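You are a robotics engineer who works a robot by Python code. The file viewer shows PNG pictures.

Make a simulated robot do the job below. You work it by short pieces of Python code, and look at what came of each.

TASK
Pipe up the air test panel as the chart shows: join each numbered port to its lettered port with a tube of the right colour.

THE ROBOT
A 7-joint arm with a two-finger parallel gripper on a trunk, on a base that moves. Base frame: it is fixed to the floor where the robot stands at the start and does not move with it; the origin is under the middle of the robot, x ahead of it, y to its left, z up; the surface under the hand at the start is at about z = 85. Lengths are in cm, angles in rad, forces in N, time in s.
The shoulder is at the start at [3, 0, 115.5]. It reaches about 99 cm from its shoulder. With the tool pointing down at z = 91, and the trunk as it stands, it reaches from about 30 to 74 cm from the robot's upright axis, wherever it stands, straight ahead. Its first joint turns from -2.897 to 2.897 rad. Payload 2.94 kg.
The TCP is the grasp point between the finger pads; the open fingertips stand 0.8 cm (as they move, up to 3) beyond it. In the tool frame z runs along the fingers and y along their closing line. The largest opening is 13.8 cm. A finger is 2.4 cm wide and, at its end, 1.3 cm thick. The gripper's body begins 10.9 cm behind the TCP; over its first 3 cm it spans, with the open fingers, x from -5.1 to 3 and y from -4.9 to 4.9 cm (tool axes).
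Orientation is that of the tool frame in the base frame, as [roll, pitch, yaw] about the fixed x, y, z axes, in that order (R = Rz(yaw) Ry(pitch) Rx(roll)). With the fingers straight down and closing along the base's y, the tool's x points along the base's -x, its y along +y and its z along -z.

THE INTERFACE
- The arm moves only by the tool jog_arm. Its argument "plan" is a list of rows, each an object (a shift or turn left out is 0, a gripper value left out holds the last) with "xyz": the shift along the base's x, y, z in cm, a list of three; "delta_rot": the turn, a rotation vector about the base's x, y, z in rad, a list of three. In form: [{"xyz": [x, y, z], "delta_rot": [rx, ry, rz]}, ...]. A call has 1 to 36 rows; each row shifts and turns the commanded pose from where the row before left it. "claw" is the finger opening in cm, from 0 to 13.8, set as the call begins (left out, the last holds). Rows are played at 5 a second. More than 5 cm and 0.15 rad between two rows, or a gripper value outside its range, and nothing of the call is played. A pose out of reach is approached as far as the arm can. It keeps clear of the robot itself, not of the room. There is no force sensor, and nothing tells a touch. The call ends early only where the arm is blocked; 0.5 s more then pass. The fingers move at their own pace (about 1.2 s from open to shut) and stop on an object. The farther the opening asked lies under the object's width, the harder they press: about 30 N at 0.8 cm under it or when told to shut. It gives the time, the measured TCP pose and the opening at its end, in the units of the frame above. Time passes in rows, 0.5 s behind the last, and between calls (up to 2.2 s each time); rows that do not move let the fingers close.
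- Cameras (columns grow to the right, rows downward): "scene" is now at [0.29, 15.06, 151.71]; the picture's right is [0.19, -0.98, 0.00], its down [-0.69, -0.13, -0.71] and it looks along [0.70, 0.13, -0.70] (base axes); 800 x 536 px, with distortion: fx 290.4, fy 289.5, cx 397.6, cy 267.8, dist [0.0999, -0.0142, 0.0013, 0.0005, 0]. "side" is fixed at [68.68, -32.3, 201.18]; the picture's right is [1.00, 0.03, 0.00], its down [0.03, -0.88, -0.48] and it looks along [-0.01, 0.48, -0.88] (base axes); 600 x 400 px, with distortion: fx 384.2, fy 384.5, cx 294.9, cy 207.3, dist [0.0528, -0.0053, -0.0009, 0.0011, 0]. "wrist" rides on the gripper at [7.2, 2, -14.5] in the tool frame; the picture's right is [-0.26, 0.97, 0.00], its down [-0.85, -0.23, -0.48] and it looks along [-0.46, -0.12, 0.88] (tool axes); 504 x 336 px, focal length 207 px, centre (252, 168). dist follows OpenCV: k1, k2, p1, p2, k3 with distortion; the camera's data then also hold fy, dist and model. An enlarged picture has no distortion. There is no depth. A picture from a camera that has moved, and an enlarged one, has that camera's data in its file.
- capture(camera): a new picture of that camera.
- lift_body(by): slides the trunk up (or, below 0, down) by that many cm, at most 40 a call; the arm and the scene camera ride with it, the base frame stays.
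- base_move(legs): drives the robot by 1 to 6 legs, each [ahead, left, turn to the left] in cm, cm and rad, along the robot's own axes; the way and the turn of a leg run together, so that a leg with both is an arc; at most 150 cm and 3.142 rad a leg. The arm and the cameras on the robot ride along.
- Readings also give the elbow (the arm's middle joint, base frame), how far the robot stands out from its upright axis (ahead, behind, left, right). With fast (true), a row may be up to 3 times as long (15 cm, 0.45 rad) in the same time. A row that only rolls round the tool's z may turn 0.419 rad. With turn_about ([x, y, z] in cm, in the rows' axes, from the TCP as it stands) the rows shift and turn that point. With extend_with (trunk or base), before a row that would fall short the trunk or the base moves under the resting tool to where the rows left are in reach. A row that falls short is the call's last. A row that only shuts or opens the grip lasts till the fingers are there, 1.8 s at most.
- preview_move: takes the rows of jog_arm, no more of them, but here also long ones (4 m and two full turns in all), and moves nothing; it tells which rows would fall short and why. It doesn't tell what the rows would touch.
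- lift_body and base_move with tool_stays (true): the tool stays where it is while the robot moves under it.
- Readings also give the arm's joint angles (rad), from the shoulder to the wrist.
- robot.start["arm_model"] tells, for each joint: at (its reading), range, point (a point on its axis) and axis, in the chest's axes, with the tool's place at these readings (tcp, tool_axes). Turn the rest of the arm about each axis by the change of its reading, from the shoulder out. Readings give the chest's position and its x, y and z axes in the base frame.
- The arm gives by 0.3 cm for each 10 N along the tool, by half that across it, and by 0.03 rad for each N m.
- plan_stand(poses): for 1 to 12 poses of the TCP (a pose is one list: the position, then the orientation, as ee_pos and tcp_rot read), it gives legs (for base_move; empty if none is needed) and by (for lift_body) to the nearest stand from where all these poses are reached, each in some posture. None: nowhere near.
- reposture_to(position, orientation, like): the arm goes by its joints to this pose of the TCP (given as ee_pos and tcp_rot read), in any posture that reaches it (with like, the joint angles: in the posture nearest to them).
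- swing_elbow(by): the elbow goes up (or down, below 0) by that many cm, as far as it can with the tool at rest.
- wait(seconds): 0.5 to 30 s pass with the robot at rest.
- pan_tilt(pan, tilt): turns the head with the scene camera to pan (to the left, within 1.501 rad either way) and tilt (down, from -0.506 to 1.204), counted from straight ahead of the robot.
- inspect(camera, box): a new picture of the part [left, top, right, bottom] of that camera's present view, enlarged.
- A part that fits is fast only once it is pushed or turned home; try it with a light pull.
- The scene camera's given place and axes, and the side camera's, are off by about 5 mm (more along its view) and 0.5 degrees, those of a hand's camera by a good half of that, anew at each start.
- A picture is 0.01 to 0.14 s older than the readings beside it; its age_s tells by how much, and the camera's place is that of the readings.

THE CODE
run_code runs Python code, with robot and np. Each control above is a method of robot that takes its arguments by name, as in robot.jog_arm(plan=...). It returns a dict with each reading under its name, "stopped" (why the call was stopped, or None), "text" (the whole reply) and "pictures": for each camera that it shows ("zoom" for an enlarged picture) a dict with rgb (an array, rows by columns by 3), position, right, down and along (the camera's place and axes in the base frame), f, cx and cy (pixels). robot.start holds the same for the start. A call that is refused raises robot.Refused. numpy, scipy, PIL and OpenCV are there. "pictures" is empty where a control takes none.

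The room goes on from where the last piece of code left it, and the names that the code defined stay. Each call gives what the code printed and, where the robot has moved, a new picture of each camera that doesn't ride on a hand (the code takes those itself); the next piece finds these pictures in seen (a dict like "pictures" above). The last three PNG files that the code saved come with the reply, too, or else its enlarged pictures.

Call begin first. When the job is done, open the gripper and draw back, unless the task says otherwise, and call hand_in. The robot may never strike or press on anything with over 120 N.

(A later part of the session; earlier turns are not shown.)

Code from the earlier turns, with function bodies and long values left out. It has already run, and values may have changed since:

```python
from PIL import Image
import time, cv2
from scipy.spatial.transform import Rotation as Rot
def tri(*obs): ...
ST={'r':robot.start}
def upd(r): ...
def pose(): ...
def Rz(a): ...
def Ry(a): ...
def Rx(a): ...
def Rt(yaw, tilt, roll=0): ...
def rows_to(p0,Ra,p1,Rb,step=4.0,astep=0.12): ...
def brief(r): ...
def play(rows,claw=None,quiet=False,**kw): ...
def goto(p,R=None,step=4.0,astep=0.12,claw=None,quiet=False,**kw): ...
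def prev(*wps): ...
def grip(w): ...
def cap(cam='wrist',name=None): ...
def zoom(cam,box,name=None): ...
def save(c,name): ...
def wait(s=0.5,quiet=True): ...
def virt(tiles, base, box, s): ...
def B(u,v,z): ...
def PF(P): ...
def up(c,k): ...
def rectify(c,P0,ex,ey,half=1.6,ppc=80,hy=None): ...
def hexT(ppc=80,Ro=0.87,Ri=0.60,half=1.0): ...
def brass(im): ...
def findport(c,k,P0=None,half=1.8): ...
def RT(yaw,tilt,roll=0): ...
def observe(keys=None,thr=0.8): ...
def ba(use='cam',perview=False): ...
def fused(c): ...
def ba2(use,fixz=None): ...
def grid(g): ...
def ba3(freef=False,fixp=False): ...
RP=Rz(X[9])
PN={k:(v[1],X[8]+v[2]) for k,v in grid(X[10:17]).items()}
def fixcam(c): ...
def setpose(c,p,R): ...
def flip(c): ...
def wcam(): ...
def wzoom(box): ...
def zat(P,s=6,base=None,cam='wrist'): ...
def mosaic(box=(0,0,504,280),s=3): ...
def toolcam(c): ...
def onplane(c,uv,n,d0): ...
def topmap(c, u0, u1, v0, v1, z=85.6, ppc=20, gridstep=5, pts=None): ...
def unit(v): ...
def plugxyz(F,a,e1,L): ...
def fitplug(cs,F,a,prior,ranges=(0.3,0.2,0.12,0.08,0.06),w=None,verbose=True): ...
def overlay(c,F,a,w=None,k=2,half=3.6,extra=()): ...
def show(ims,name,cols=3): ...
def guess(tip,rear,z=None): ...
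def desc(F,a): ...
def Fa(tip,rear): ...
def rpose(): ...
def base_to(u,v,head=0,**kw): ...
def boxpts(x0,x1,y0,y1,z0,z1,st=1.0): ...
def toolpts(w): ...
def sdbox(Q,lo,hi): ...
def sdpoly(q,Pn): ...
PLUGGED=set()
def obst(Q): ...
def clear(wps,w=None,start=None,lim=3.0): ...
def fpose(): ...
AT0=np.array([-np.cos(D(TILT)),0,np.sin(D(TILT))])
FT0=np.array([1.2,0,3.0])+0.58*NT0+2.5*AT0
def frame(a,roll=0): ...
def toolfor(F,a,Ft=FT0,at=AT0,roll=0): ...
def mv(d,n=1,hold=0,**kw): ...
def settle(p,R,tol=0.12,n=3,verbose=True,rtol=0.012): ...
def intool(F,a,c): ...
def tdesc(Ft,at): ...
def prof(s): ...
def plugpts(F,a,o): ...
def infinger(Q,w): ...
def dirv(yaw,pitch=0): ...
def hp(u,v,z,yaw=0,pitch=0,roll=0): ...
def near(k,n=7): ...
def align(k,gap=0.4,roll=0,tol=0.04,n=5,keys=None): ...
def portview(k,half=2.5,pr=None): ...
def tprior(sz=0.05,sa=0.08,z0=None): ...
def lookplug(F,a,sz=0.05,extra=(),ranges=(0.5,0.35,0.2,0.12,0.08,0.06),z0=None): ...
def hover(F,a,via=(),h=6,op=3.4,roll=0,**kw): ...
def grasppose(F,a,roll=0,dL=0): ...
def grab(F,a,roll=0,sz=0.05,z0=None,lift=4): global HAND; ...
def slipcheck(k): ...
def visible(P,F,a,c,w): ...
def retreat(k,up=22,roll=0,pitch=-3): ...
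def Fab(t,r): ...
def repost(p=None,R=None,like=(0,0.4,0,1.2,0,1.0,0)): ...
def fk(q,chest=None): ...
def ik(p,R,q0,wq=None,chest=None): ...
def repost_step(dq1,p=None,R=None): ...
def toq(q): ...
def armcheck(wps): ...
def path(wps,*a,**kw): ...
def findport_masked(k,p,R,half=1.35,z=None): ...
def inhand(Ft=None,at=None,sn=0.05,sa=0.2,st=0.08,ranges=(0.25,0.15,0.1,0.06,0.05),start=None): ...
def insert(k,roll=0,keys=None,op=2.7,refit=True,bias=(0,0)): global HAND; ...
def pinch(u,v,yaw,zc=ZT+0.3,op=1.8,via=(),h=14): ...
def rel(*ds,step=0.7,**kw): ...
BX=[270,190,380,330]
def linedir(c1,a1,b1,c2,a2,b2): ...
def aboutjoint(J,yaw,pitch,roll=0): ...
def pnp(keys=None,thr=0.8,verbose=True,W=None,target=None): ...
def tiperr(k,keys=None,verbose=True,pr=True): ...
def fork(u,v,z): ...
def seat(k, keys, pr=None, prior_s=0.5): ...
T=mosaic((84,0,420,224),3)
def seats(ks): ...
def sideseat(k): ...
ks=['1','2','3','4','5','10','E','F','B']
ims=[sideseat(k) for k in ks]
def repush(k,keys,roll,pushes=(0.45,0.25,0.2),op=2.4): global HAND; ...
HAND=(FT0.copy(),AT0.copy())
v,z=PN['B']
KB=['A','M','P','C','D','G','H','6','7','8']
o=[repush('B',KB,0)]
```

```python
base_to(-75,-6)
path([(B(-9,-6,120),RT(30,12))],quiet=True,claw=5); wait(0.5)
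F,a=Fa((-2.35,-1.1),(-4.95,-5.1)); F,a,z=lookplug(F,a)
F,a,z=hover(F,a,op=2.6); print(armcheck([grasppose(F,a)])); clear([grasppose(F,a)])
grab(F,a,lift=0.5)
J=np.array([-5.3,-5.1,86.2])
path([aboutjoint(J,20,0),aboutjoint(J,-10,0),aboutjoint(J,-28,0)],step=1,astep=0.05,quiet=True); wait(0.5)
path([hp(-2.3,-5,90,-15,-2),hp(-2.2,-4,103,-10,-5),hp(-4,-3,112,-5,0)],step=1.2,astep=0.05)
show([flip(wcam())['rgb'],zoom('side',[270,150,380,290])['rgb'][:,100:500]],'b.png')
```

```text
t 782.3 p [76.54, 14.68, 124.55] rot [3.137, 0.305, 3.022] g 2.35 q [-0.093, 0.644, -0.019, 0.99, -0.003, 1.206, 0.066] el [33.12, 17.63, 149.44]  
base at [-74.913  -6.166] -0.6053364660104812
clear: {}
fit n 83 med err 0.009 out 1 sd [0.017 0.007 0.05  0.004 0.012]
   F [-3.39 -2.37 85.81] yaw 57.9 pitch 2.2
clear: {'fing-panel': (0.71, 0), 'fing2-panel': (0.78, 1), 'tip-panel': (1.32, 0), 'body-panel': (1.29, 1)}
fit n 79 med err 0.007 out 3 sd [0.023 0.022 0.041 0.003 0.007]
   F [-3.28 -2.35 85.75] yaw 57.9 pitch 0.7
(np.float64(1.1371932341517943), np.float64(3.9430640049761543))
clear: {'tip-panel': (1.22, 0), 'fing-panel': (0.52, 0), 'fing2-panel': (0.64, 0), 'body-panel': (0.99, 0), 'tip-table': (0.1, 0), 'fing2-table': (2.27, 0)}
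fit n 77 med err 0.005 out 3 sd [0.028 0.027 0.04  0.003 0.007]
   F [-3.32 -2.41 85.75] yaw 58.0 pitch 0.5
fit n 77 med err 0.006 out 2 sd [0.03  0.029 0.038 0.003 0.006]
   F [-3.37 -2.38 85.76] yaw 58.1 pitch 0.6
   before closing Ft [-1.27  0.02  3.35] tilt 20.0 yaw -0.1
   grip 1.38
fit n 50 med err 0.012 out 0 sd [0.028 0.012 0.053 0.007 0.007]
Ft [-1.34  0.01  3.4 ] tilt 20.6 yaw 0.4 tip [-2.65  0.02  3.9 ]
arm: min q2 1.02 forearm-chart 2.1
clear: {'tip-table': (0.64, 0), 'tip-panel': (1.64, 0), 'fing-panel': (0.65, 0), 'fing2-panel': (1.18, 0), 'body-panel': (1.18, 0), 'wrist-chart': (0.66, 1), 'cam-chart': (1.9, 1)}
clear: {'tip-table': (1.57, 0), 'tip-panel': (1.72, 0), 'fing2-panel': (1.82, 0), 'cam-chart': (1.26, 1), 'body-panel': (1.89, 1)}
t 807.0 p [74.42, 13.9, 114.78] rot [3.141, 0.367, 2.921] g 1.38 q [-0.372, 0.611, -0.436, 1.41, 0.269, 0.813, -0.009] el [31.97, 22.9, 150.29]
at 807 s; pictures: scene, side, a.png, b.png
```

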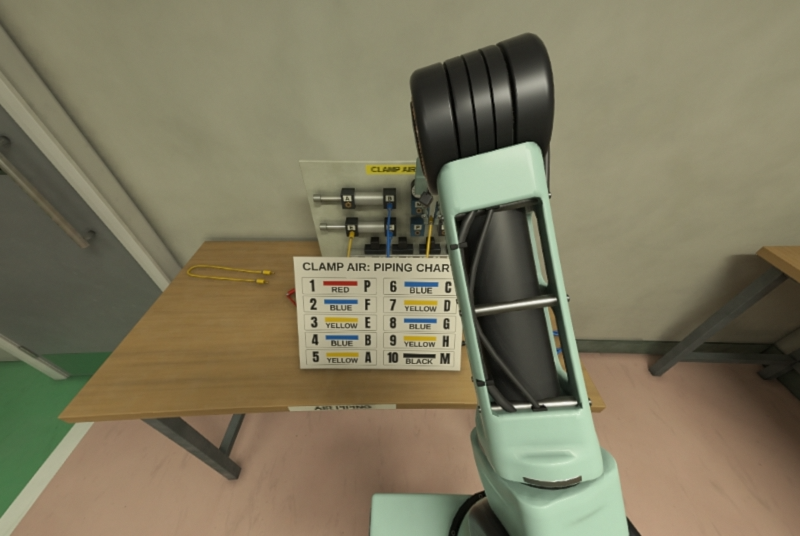

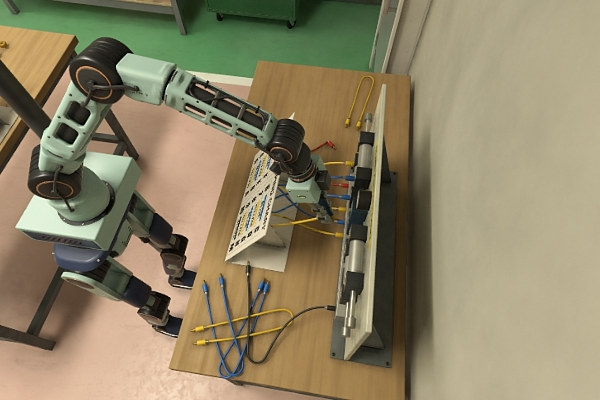

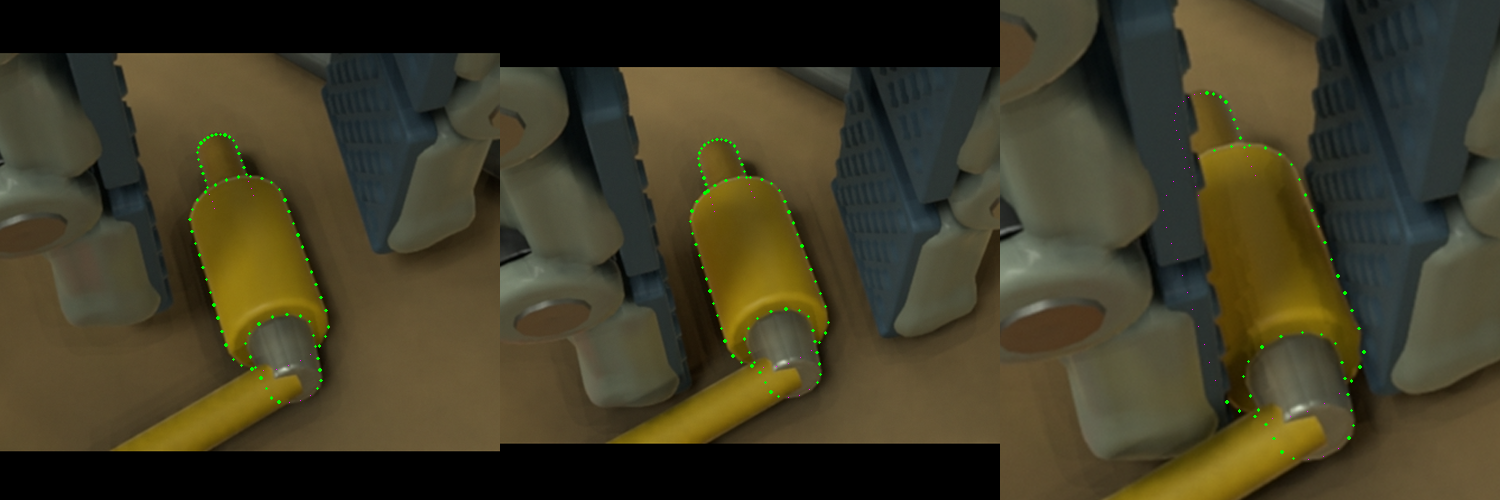

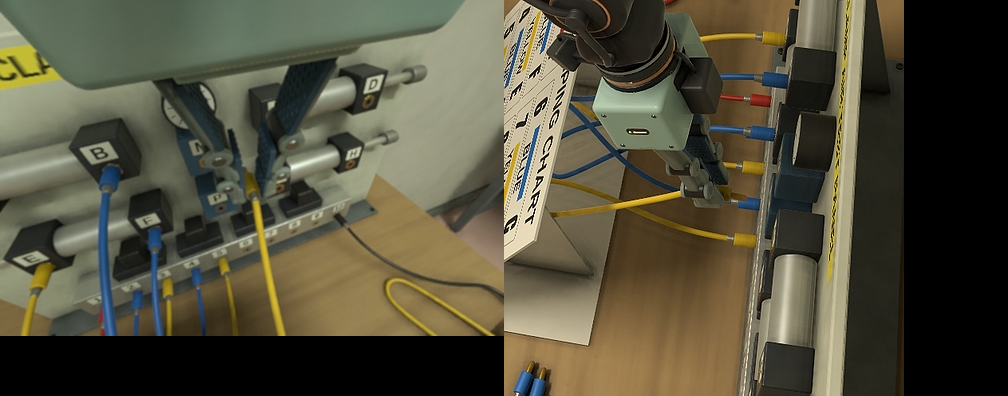

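```python
def insert(k,roll=0,keys=None,op=2.6,refit=True,bias=(0,0)):
    global HAND
    o=[]; bias=np.array([0,*bias])
    if refit:
        Ft,at,z=inhand(*ST['prior'],start=HAND); HAND=(Ft,at)
    pt,Rg=hp(-1.4-0.4,*PN[k],roll=roll)
    for i in range(8):
        e,p,R=tiperr(k,keys,False,False); rv=Rot.from_matrix(Rg@R.T).as_rotvec(); e=e-bias
        if np.hypot(e[1],e[2])<0.055 and -0.5<e[0]<-0.15 and np.linalg.norm(rv)<0.012: break
        if np.linalg.norm(rv)>0.012: play(rows_to(p,R,pt,Rg,1,0.05)+[{'xyz':[0,0,0]}],quiet=True)
        else: mv(-(e+[0.3,0,0])*(0.9 if np.linalg.norm(e+[0.3,0,0])>0.25 else 0.6),1,1)
    e,p,R=tiperr(k,keys,False); off,sc,vis=findport_masked(k,p,R); print(' tries',i,'port seen at',off.round(2),round(sc,2)); o.append(portview(k,pr=(p,R))); e=e-bias
    if np.hypot(e[1],e[2])>0.1 or e[0]>-0.1 or (sc>0.85 and np.linalg.norm(off)>0.1): show(o+[vis],'a.png'); raise RuntimeError('not aligned')
    cmd=e[0]
    for i in range(5):
        d=0.3; lat=-0.4*e*[0,1,1] if e[0]<0.1 else np.zeros(3)
        mv(np.array([d,0,0])+lat,2,1); cmd+=d; e,p,R=tiperr(k,keys,False); e=e-bias; print('   lag %.2f'%(cmd-e[0]))
        if e[0]>0.28 or cmd-e[0]>0.42: break
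    sl=slipcheck(k); o.append(portview(k,pr=(p,R)))
    if e[0]+sl<0.22 or abs(sl)>0.14: print('slip',sl); mv((-0.4-cmd,0,0),2,1); show(o,'a.png'); raise RuntimeError('did not enter')
    for d in (1.1-cmd,0.45,0.35,0.25,0.12,0.08):
        lat=np.where(np.abs(e)>0.06,-0.7*e,0)*[0,1,1]
        mv(np.array([d,0,0])+lat,2,1); cmd+=d; e,p,R=tiperr(k,keys,False); e=e-bias; sl=slipcheck(k); print('   lag %.2f slip %.2f'%(cmd-e[0],sl))
        if abs(sl)>0.16: show(o+[portview(k,pr=(p,R))],'a.png'); raise RuntimeError('slipped')
        if e[0]+sl>1.33 and cmd-e[0]>0.68: break
    if e[0]+sl<1.33: mv((e[0]-cmd+0.1,0,0),2,1); show(o+[portview(k,pr=(p,R))],'a.png'); raise RuntimeError('not home')
    home=e[0]; mv((home-cmd-0.17,0,0),2,1); e,p,R=tiperr(k,keys,False); print('   pull test: moved %.2f'%(e[0]-home))
    mv((0.2,0,0),1,1)
    if e[0]<home-0.09: show(o+[portview(k,pr=(p,R))],'a.png'); raise RuntimeError('came out')
    play([{'xyz':[0,0,0]}],claw=op,quiet=True); PLUGGED.add(k); F,a,z=seat(k,keys); o.append(overlay(z,F,a,half=2.5)); show([i[:400,50:450] for i in o],'a.png'); print('PLUGGED',sorted(PLUGGED))
base_to(-75,8,tool_stays=True)
path([hp(-8,0,119,-5,5),hp(-9,10,120,10,5),hp(-5,20.5,116,5,0),hp(-2.4,20.5,114.1,0)],step=1.2,astep=0.05); wait(0.5)
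show([flip(wcam())['rgb'],zoom('side',[270,120,380,260])['rgb'][:,100:500]],'b.png')
insert('A',keys=['M','P','C','G','6','7','8'])
retreat('A',9)
```

```text
t 810.3 p [74.46, 13.89, 114.63] rot [-3.141, 0.365, 2.922] g 1.38 q [-0.091, 0.632, -0.4, 1.363, 0.363, 0.843, -0.302] el [34.34, 30.46, 149.62]  
base at [-74.986   7.871] -0.5129534362920234
clear: {}
t 816.7 p [79.09, 36.98, 116.82] rot [3.138, 0.363, 3.01] g 1.38 q [-0.438, 0.677, -0.367, 1.211, 0.202, 0.932, 0.096] el [34.85, 38.82, 148.68]  
fit n 50 med err 0.009 out 1 sd [0.027 0.011 0.052 0.007 0.007]
Ft [-1.37  0.02  3.38] tilt 19.4 yaw 0.7 tip [-2.69  0.04  3.85]
  tip [-0.28  0.03  0.03] y0.0 p0.1 n 6 tries 1 port seen at [ 0. -0. -0.] 0.98
  tip [-0.06 -0.05 -0.04] y0.0 p0.0 n 6   lag 0.08
  tip [0.23 0.01 0.08] y0.2 p0.0 n 5   lag 0.09
  tip [ 0.33 -0.02  0.06] y0.2 p-0.2 n 5   lag 0.29
  tip [ 0.76 -0.05 -0.06] y0.2 p-0.2 n 5   lag 0.34 slip 0.05
  tip [ 0.93 -0.04 -0.05] y0.2 p-0.7 n 5   lag 0.62 slip 0.04
  tip [ 1.36 -0.07 -0.11] y0.2 p-0.6 n 5   lag 0.54 slip 0.04
  tip [ 1.39 -0.05 -0.1 ] y0.0 p-0.9 n 5   lag 0.76 slip 0.06
  tip [ 1.39 -0.04  0.02] y0.2 p0.5 n 5   pull test: moved 0.00
seat A F [  0.12  20.47 114.02] yaw 1.7 pitch 2.5
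PLUGGED ['1', '10', '2', '3', '4', '5', 'A', 'B', 'E', 'F']
clear: {'tip-panel': (1.45, 0)}
at 827 s; pictures: scene, side, b.png, a.png
```

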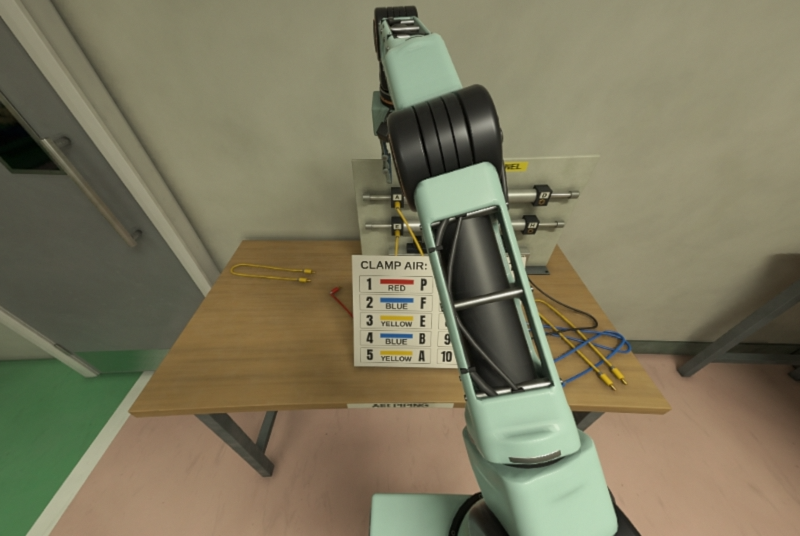

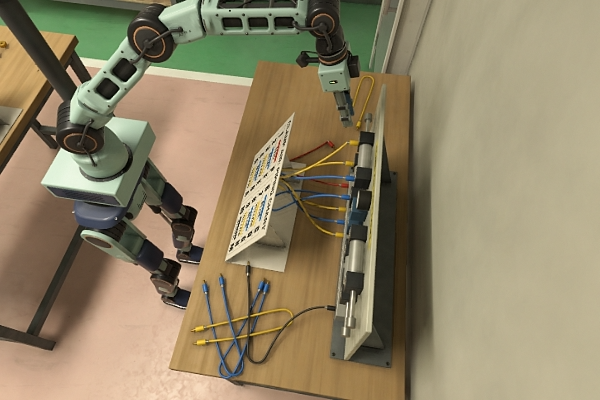

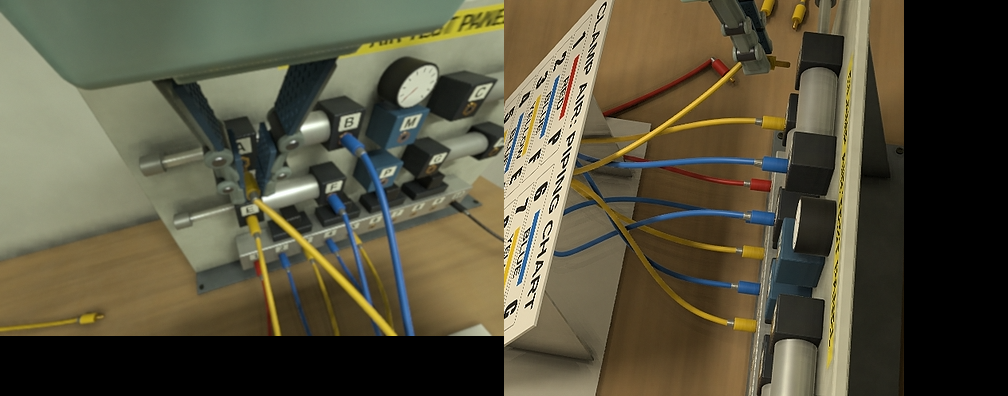

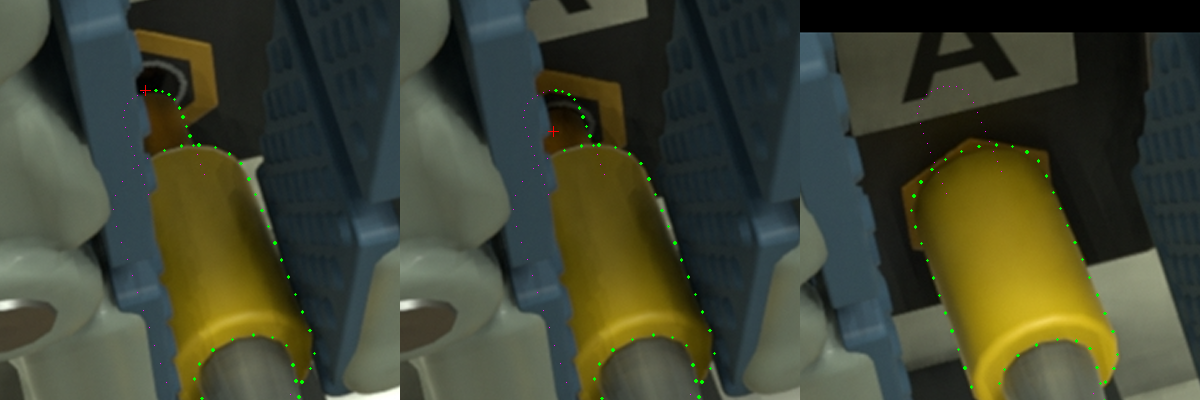

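```python
base_to(-75,26)
path([(B(-11,26,127),RT(-15,8))],claw=13.8,quiet=True); wait(0.5)
V1=mosaic((42,0,462,224),3); save(V1,'b.png'); D1=zoom('side',[275,130,375,245]); save(D1,'c.png')
```

```text
t 829.9 p [81.56, 54.97, 125.88] rot [-3.141, 0.29, 3.01] g 2.56 q [-0.386, 0.742, -0.389, 0.815, 0.227, 1.333, 0.11] el [38.9, 55.97, 146.98]  
base at [-75.029  25.731] -0.4205681339139531
clear: {}
at 832 s; pictures: scene, side, b.png, c.png
```

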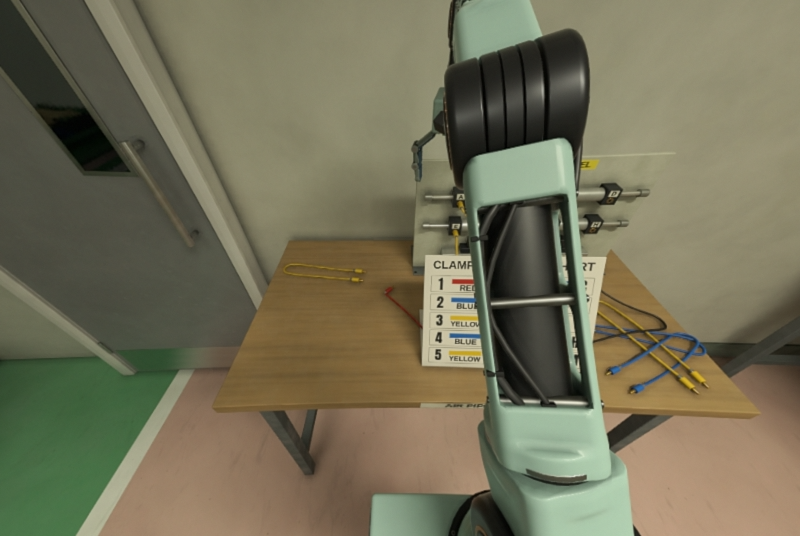

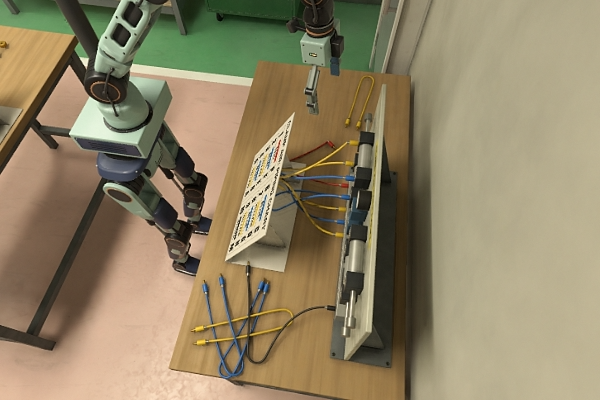

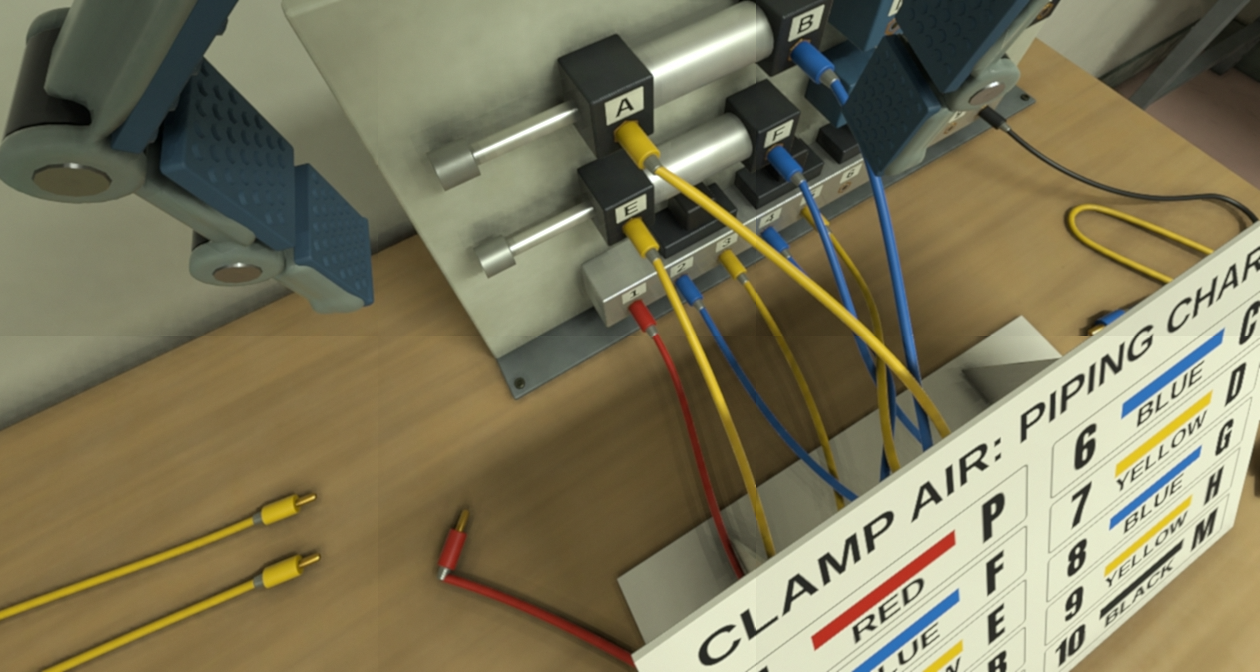

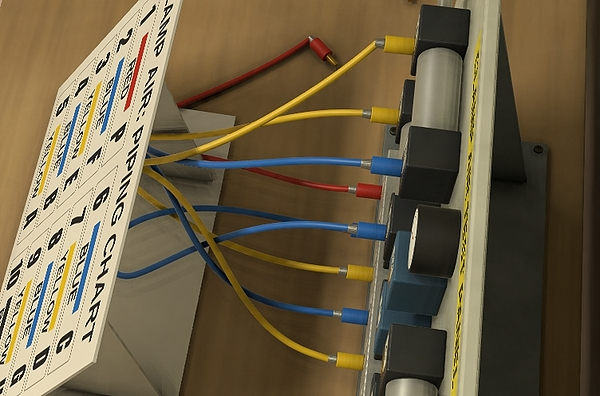

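```python
import inspect as _ins
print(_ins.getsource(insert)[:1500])
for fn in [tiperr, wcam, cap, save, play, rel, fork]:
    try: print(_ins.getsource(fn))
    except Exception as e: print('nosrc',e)
S=zoom('side',[150,60,550,327],'a.png'); C=cap('scene'); Image.fromarray(C['rgb']).save('b.png'); print(HAND, FT0, AT0)
```

```text
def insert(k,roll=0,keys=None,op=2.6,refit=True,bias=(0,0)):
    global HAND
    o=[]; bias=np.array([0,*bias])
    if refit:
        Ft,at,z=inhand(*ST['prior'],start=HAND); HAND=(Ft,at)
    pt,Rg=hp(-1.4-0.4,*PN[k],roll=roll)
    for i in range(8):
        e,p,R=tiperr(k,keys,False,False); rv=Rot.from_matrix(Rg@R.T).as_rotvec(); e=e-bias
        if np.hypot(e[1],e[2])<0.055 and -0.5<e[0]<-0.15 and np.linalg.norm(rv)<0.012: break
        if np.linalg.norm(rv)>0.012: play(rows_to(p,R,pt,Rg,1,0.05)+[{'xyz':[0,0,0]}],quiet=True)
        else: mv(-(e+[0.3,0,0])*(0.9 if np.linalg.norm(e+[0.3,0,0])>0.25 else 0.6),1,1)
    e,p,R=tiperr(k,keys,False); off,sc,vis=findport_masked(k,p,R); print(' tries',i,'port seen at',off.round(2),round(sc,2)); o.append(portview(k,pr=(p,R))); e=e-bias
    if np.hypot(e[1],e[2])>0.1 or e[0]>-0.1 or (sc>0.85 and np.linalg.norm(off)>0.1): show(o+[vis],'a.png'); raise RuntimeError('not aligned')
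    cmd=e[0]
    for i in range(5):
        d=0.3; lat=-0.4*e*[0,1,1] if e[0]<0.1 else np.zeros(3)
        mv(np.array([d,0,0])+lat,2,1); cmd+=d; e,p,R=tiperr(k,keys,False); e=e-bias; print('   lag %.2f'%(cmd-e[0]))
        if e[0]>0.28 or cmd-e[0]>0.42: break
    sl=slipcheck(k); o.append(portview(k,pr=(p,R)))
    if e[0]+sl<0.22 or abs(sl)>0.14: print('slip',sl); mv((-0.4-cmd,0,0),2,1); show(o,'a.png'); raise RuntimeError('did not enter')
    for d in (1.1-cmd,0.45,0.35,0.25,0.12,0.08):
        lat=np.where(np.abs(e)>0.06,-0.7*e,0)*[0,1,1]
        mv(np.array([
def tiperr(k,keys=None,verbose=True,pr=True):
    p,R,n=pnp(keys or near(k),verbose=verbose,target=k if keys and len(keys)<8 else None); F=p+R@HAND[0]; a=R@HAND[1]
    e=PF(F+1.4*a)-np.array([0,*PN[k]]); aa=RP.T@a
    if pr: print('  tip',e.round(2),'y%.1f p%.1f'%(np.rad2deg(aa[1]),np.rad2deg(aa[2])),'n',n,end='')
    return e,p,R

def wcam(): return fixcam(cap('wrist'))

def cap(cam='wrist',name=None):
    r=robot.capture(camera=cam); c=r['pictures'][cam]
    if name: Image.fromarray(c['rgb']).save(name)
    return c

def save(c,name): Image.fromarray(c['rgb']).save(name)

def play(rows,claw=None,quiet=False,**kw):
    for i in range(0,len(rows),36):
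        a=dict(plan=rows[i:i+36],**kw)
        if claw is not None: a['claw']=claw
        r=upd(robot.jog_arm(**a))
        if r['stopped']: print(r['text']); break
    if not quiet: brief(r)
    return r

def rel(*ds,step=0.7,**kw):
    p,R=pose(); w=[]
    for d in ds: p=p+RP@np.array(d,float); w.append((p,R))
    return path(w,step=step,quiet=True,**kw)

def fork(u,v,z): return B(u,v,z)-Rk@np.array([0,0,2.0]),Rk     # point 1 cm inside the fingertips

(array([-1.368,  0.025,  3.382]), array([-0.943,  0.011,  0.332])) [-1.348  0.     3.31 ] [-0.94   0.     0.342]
at 832 s; pictures: a.png, b.png
```

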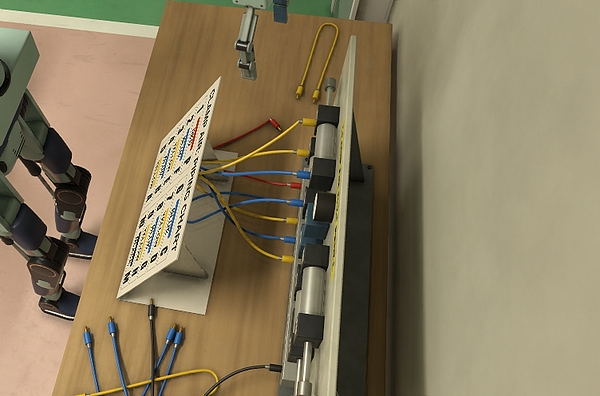

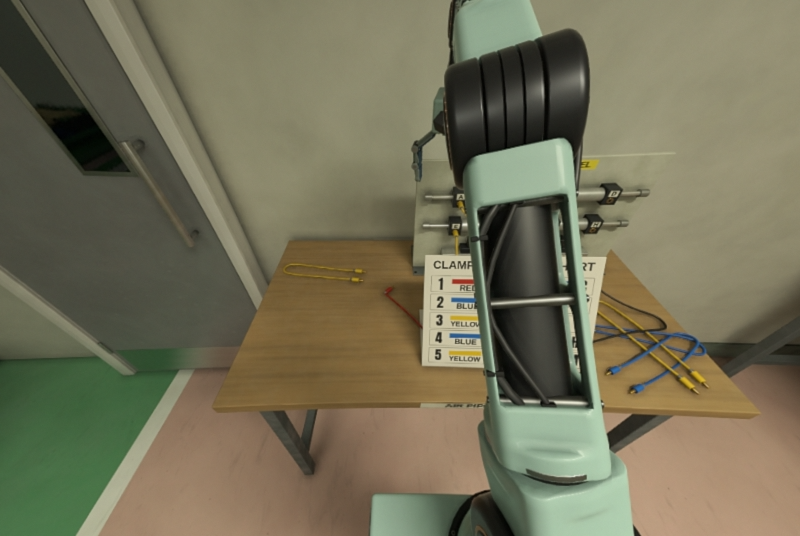

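```python
M=mosaic((0,0,504,336),2); save(M,'a.png'); S=zoom('side',BX,'b.png')
S2=zat(B(-8,40,85.7),6,cam='side'); topmap(S2,-18,4,28,52,z=85.7,ppc=25).save('c.png')
```

```text
at 832 s; pictures: a.png, b.png, c.png
```

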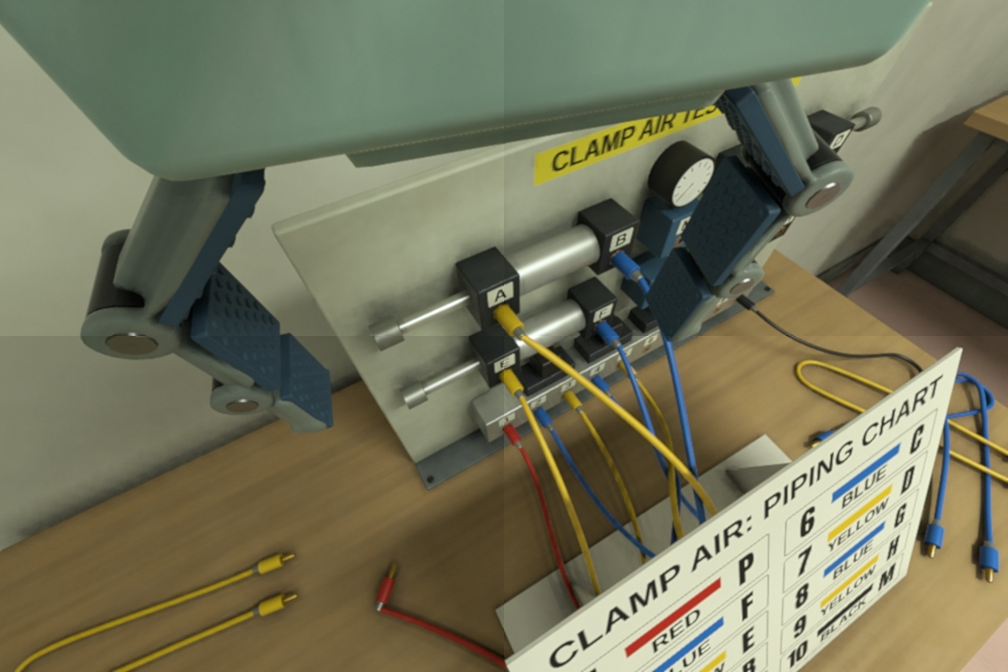

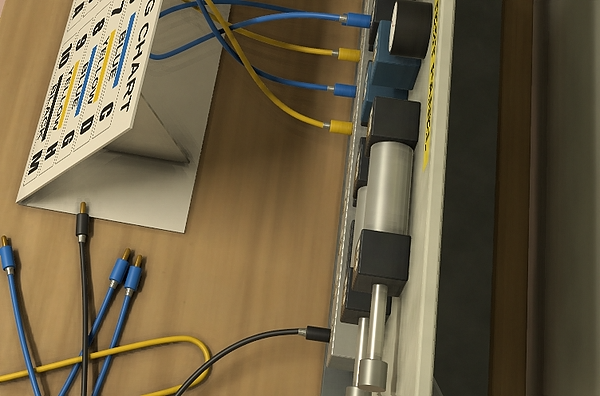

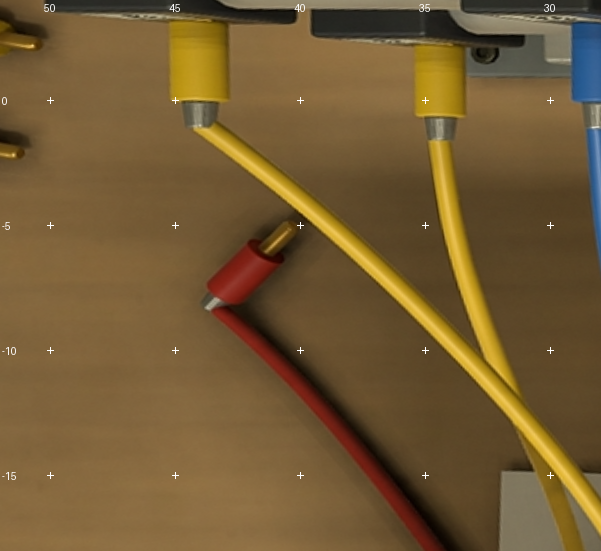

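```python
F,a=Fa((-6,39.7),(-9.2,42.9))
F,a,z=hover(F,a,via=[(B(-10,42,124),RT(-35,15))],op=3.2)
show([overlay(z,F,a),wcam_img] if False else [overlay(z,F,a),flip(wcam())['rgb']],'a.png')
```

```text
clear: {}
fit n 79 med err 0.007 out 1 sd [0.016 0.025 0.041 0.004 0.006]
   F [-6.98 40.84 85.75] yaw -45.2 pitch 0.8
at 835 s; pictures: scene, side, a.png
```

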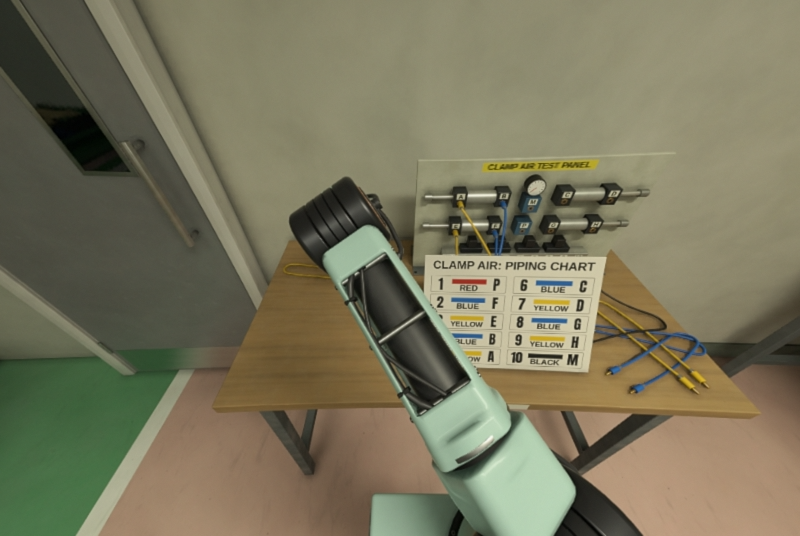

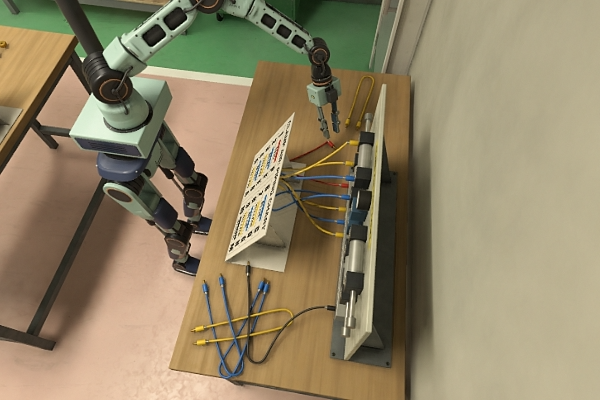

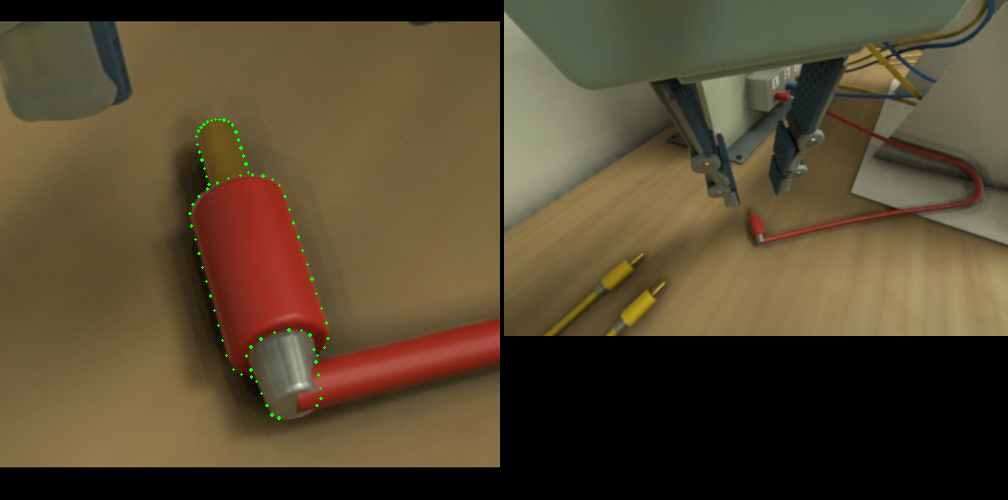

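```python
grab(F,a,lift=4)
p,R=pose(); print(PF(p+R@HAND[0]))
```

```text
fit n 77 med err 0.005 out 2 sd [0.02  0.033 0.039 0.004 0.006]
   F [-6.92 40.81 85.74] yaw -45.2 pitch 0.5
fit n 77 med err 0.008 out 0 sd [0.023 0.037 0.039 0.004 0.006]
   F [-6.99 40.95 85.71] yaw -44.9 pitch -0.0
   before closing Ft [-1.19 -0.01  3.14] tilt 20.7 yaw -0.2
   grip 1.39
fit n 52 med err 0.008 out 3 sd [0.027 0.01  0.053 0.006 0.006]
Ft [-1.2  -0.01  3.14] tilt 19.4 yaw -0.6 tip [-2.52 -0.03  3.61]
[-6.954 41.115 89.715]
at 843 s; pictures: scene, side, a.png
```

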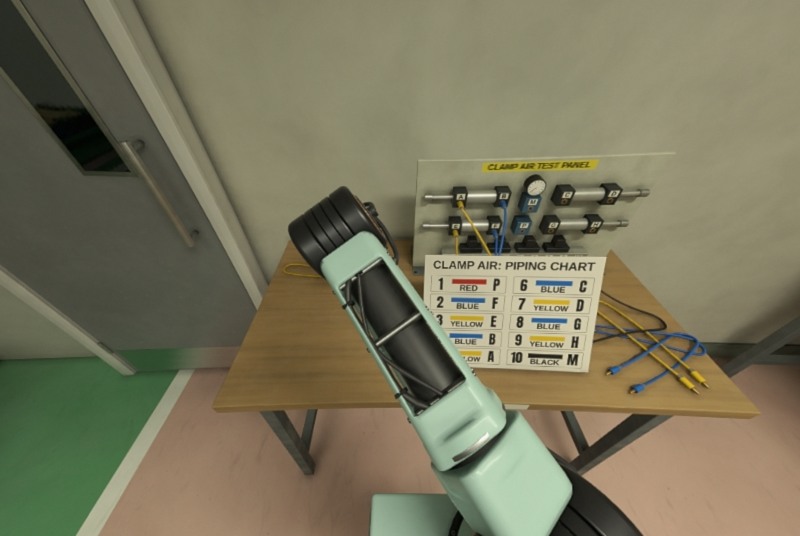

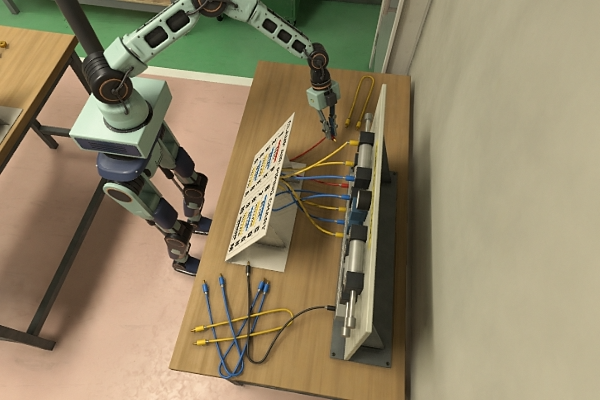

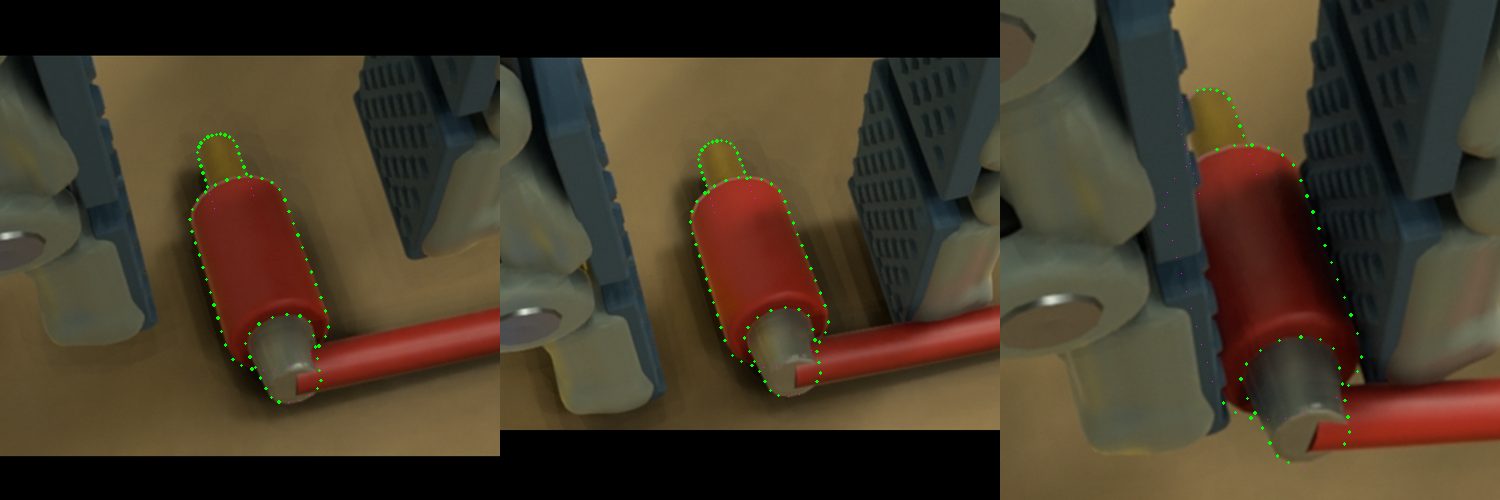

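```python
wps=[aboutjoint((-9,44,92),-20,3),aboutjoint((-8,44,94),10,8),aboutjoint((-7.5,44,96),36,15)]
path(wps,step=1.5,quiet=True); wait(2)
W=wcam(); show([flip(W)['rgb'],zat(W['p']+W['R']@(HAND[0]-4*HAND[1]),3,W)['rgb']],'a.png')
```

```text
clear: {'cam-chart': (0.31, 2)}
at 848 s; pictures: scene, side, a.png
```

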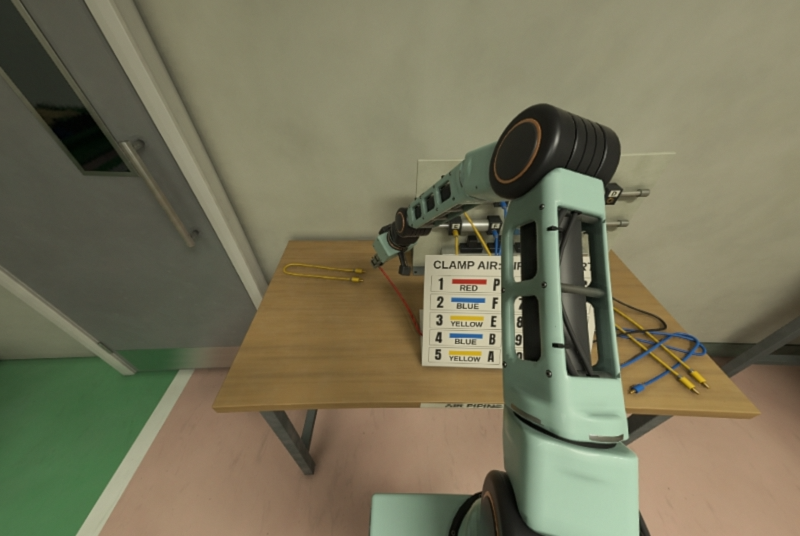

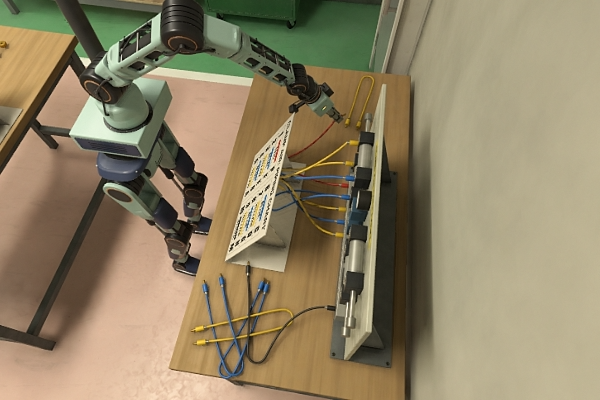

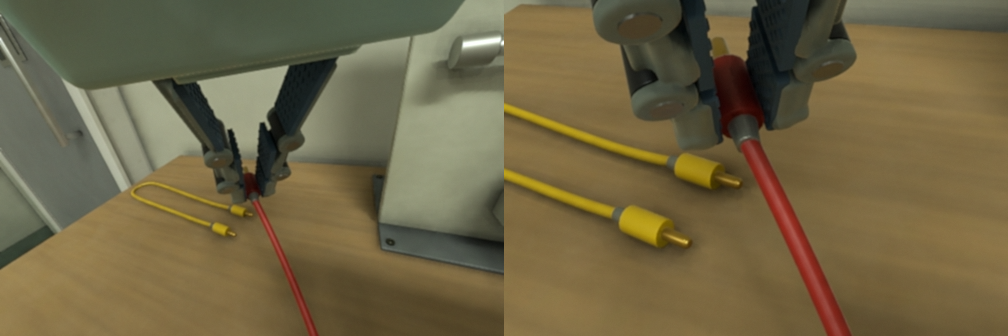

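```python
wps=[hp(-4.5,45,98,10,10),hp(-5,42,106,-5,12),hp(-7,36,115,-20,15),hp(-8.5,29,119,-35,15)]
path(wps,step=1.5,quiet=True,check=0.3); wait(1)
W=wcam(); save(mosaic((0,0,504,336),2),'a.png'); zoom('side',[250,100,400,250],'b.png');
```

```text
clear: {'cam-chart': (0.9, 0)}
at 854 s; pictures: scene, side, a.png, b.png
```

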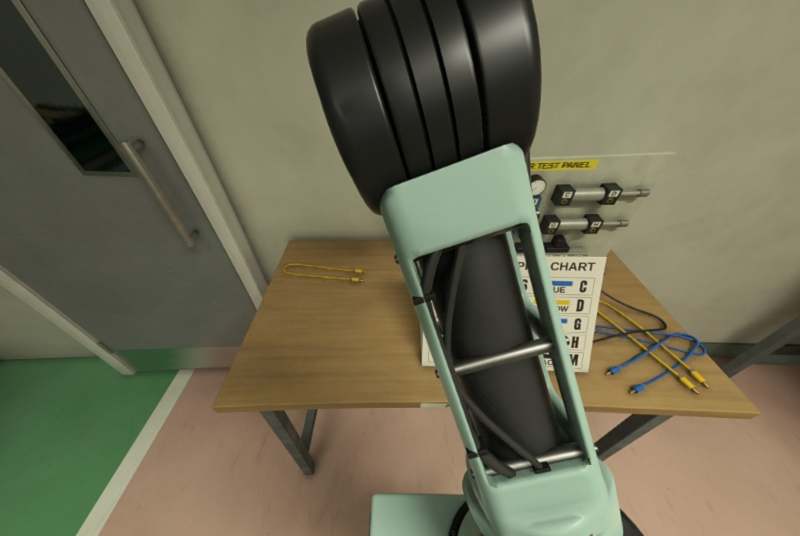

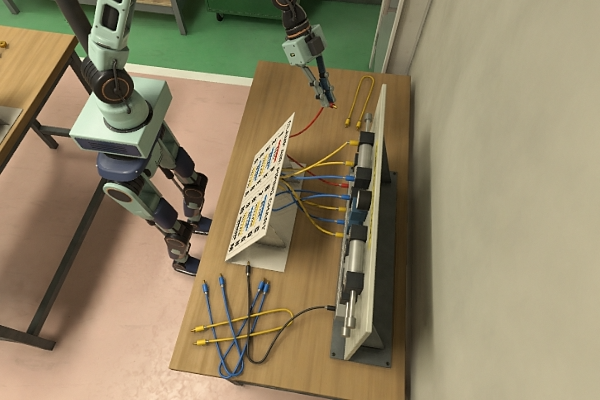

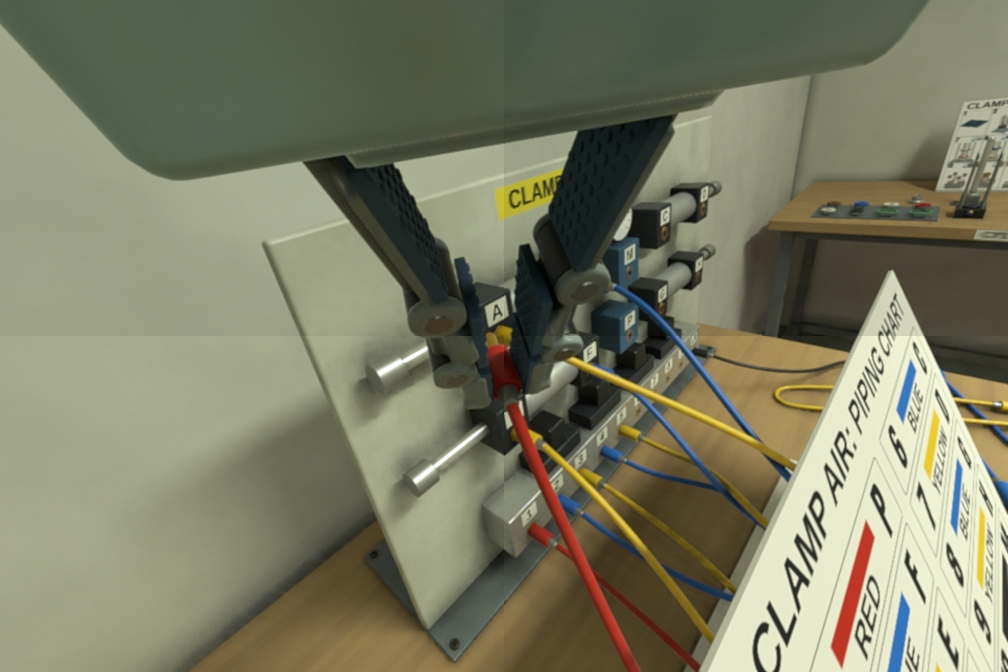

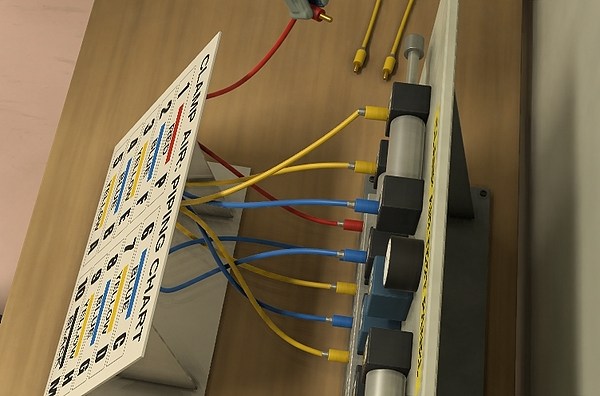

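```python
wps=[hp(-9,22,119.5,-40,15),hp(-9,12,118.5,-42,12)]
path(wps,step=1.5,quiet=True,check=0.5); wait(0.5)
z1=zoom('side',[250,100,400,250]); w1=flip(wcam())
wps=[hp(-9,4,117,-42,8)]
path(wps,step=1.2,quiet=True,check=0.5); wait(0.5)
z2=zoom('side',[250,100,400,250]); w2=flip(wcam())
show([z1['rgb'],z2['rgb'],w1['rgb'],w2['rgb']],'a.png',2)
```

```text
clear: {}
clear: {}
at 860 s; pictures: scene, side, a.png
```

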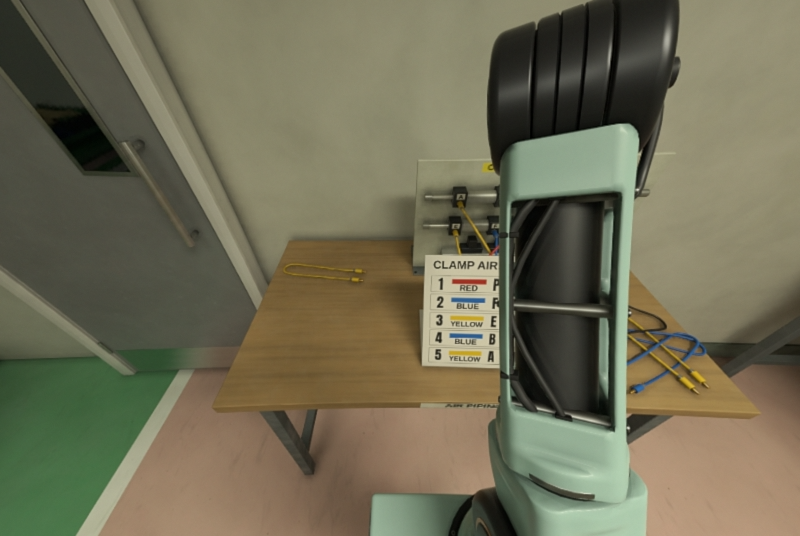

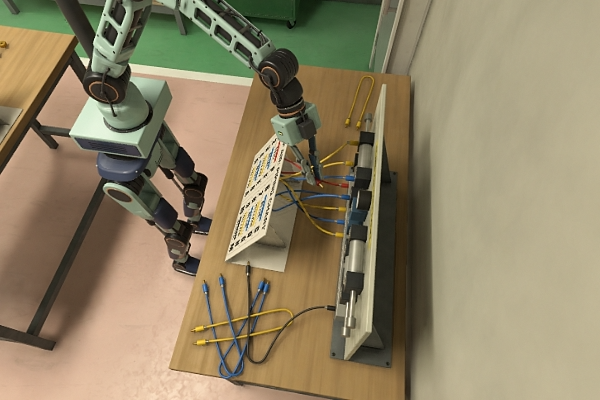

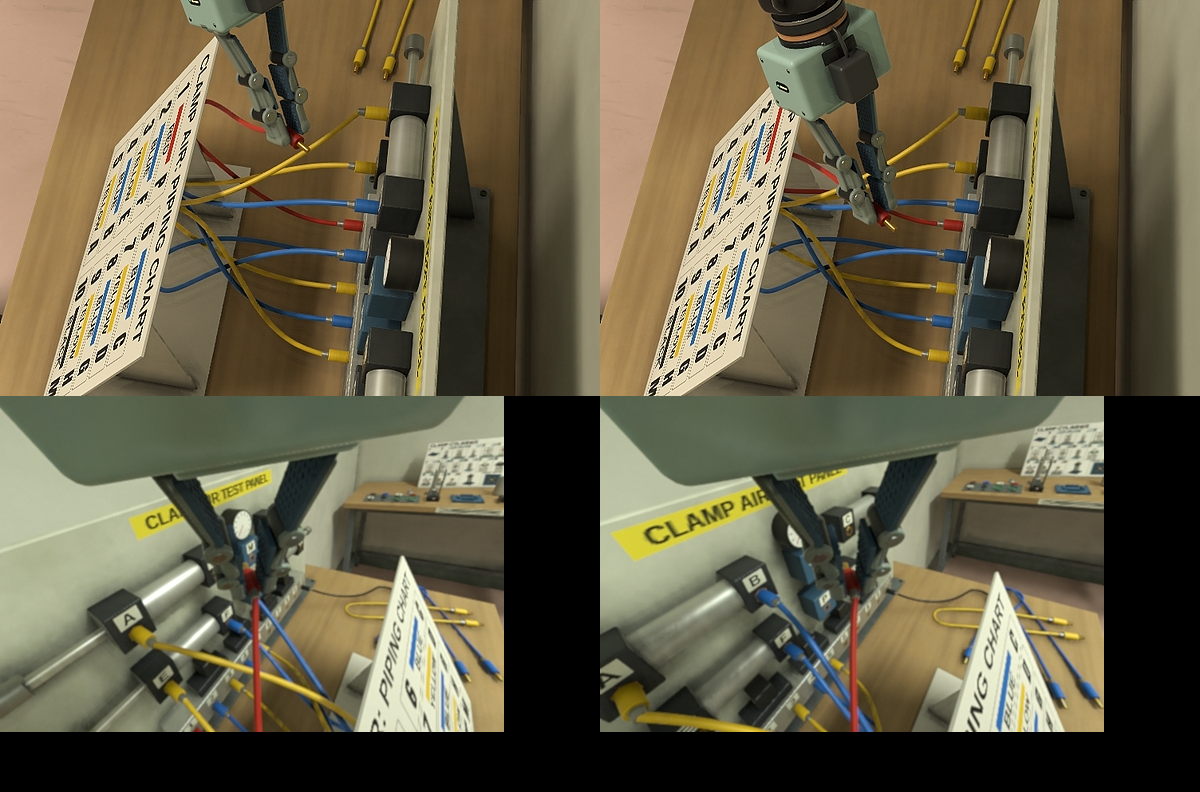

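```python
wps=[hp(-7.5,0.5,113,-28,5),hp(-5.5,-0.3,108.5,-14,2)]
path(wps,step=1.2,quiet=True,check=0.5); wait(0.5)
z1=zoom('side',[250,100,400,250]); w1=flip(wcam())
wps=[hp(-3.5,0,105.5,-4,0),hp(-2.3,0,104.1,0,0)]
path(wps,step=1.0,quiet=True,check=0.3); wait(0.5)
z2=zoom('side',[250,100,400,250]); w2=flip(wcam())
show([z1['rgb'],z2['rgb'],w1['rgb'],w2['rgb']],'a.png',2); pnp();
```

```text
clear: {}
clear: {}
pnp ['6', '7', '8', '9', 'G', 'H', 'M'] d(uvz) [ 0.007 -0.074 -0.003] rms 0.29
at 865 s; pictures: scene, side, a.png
```

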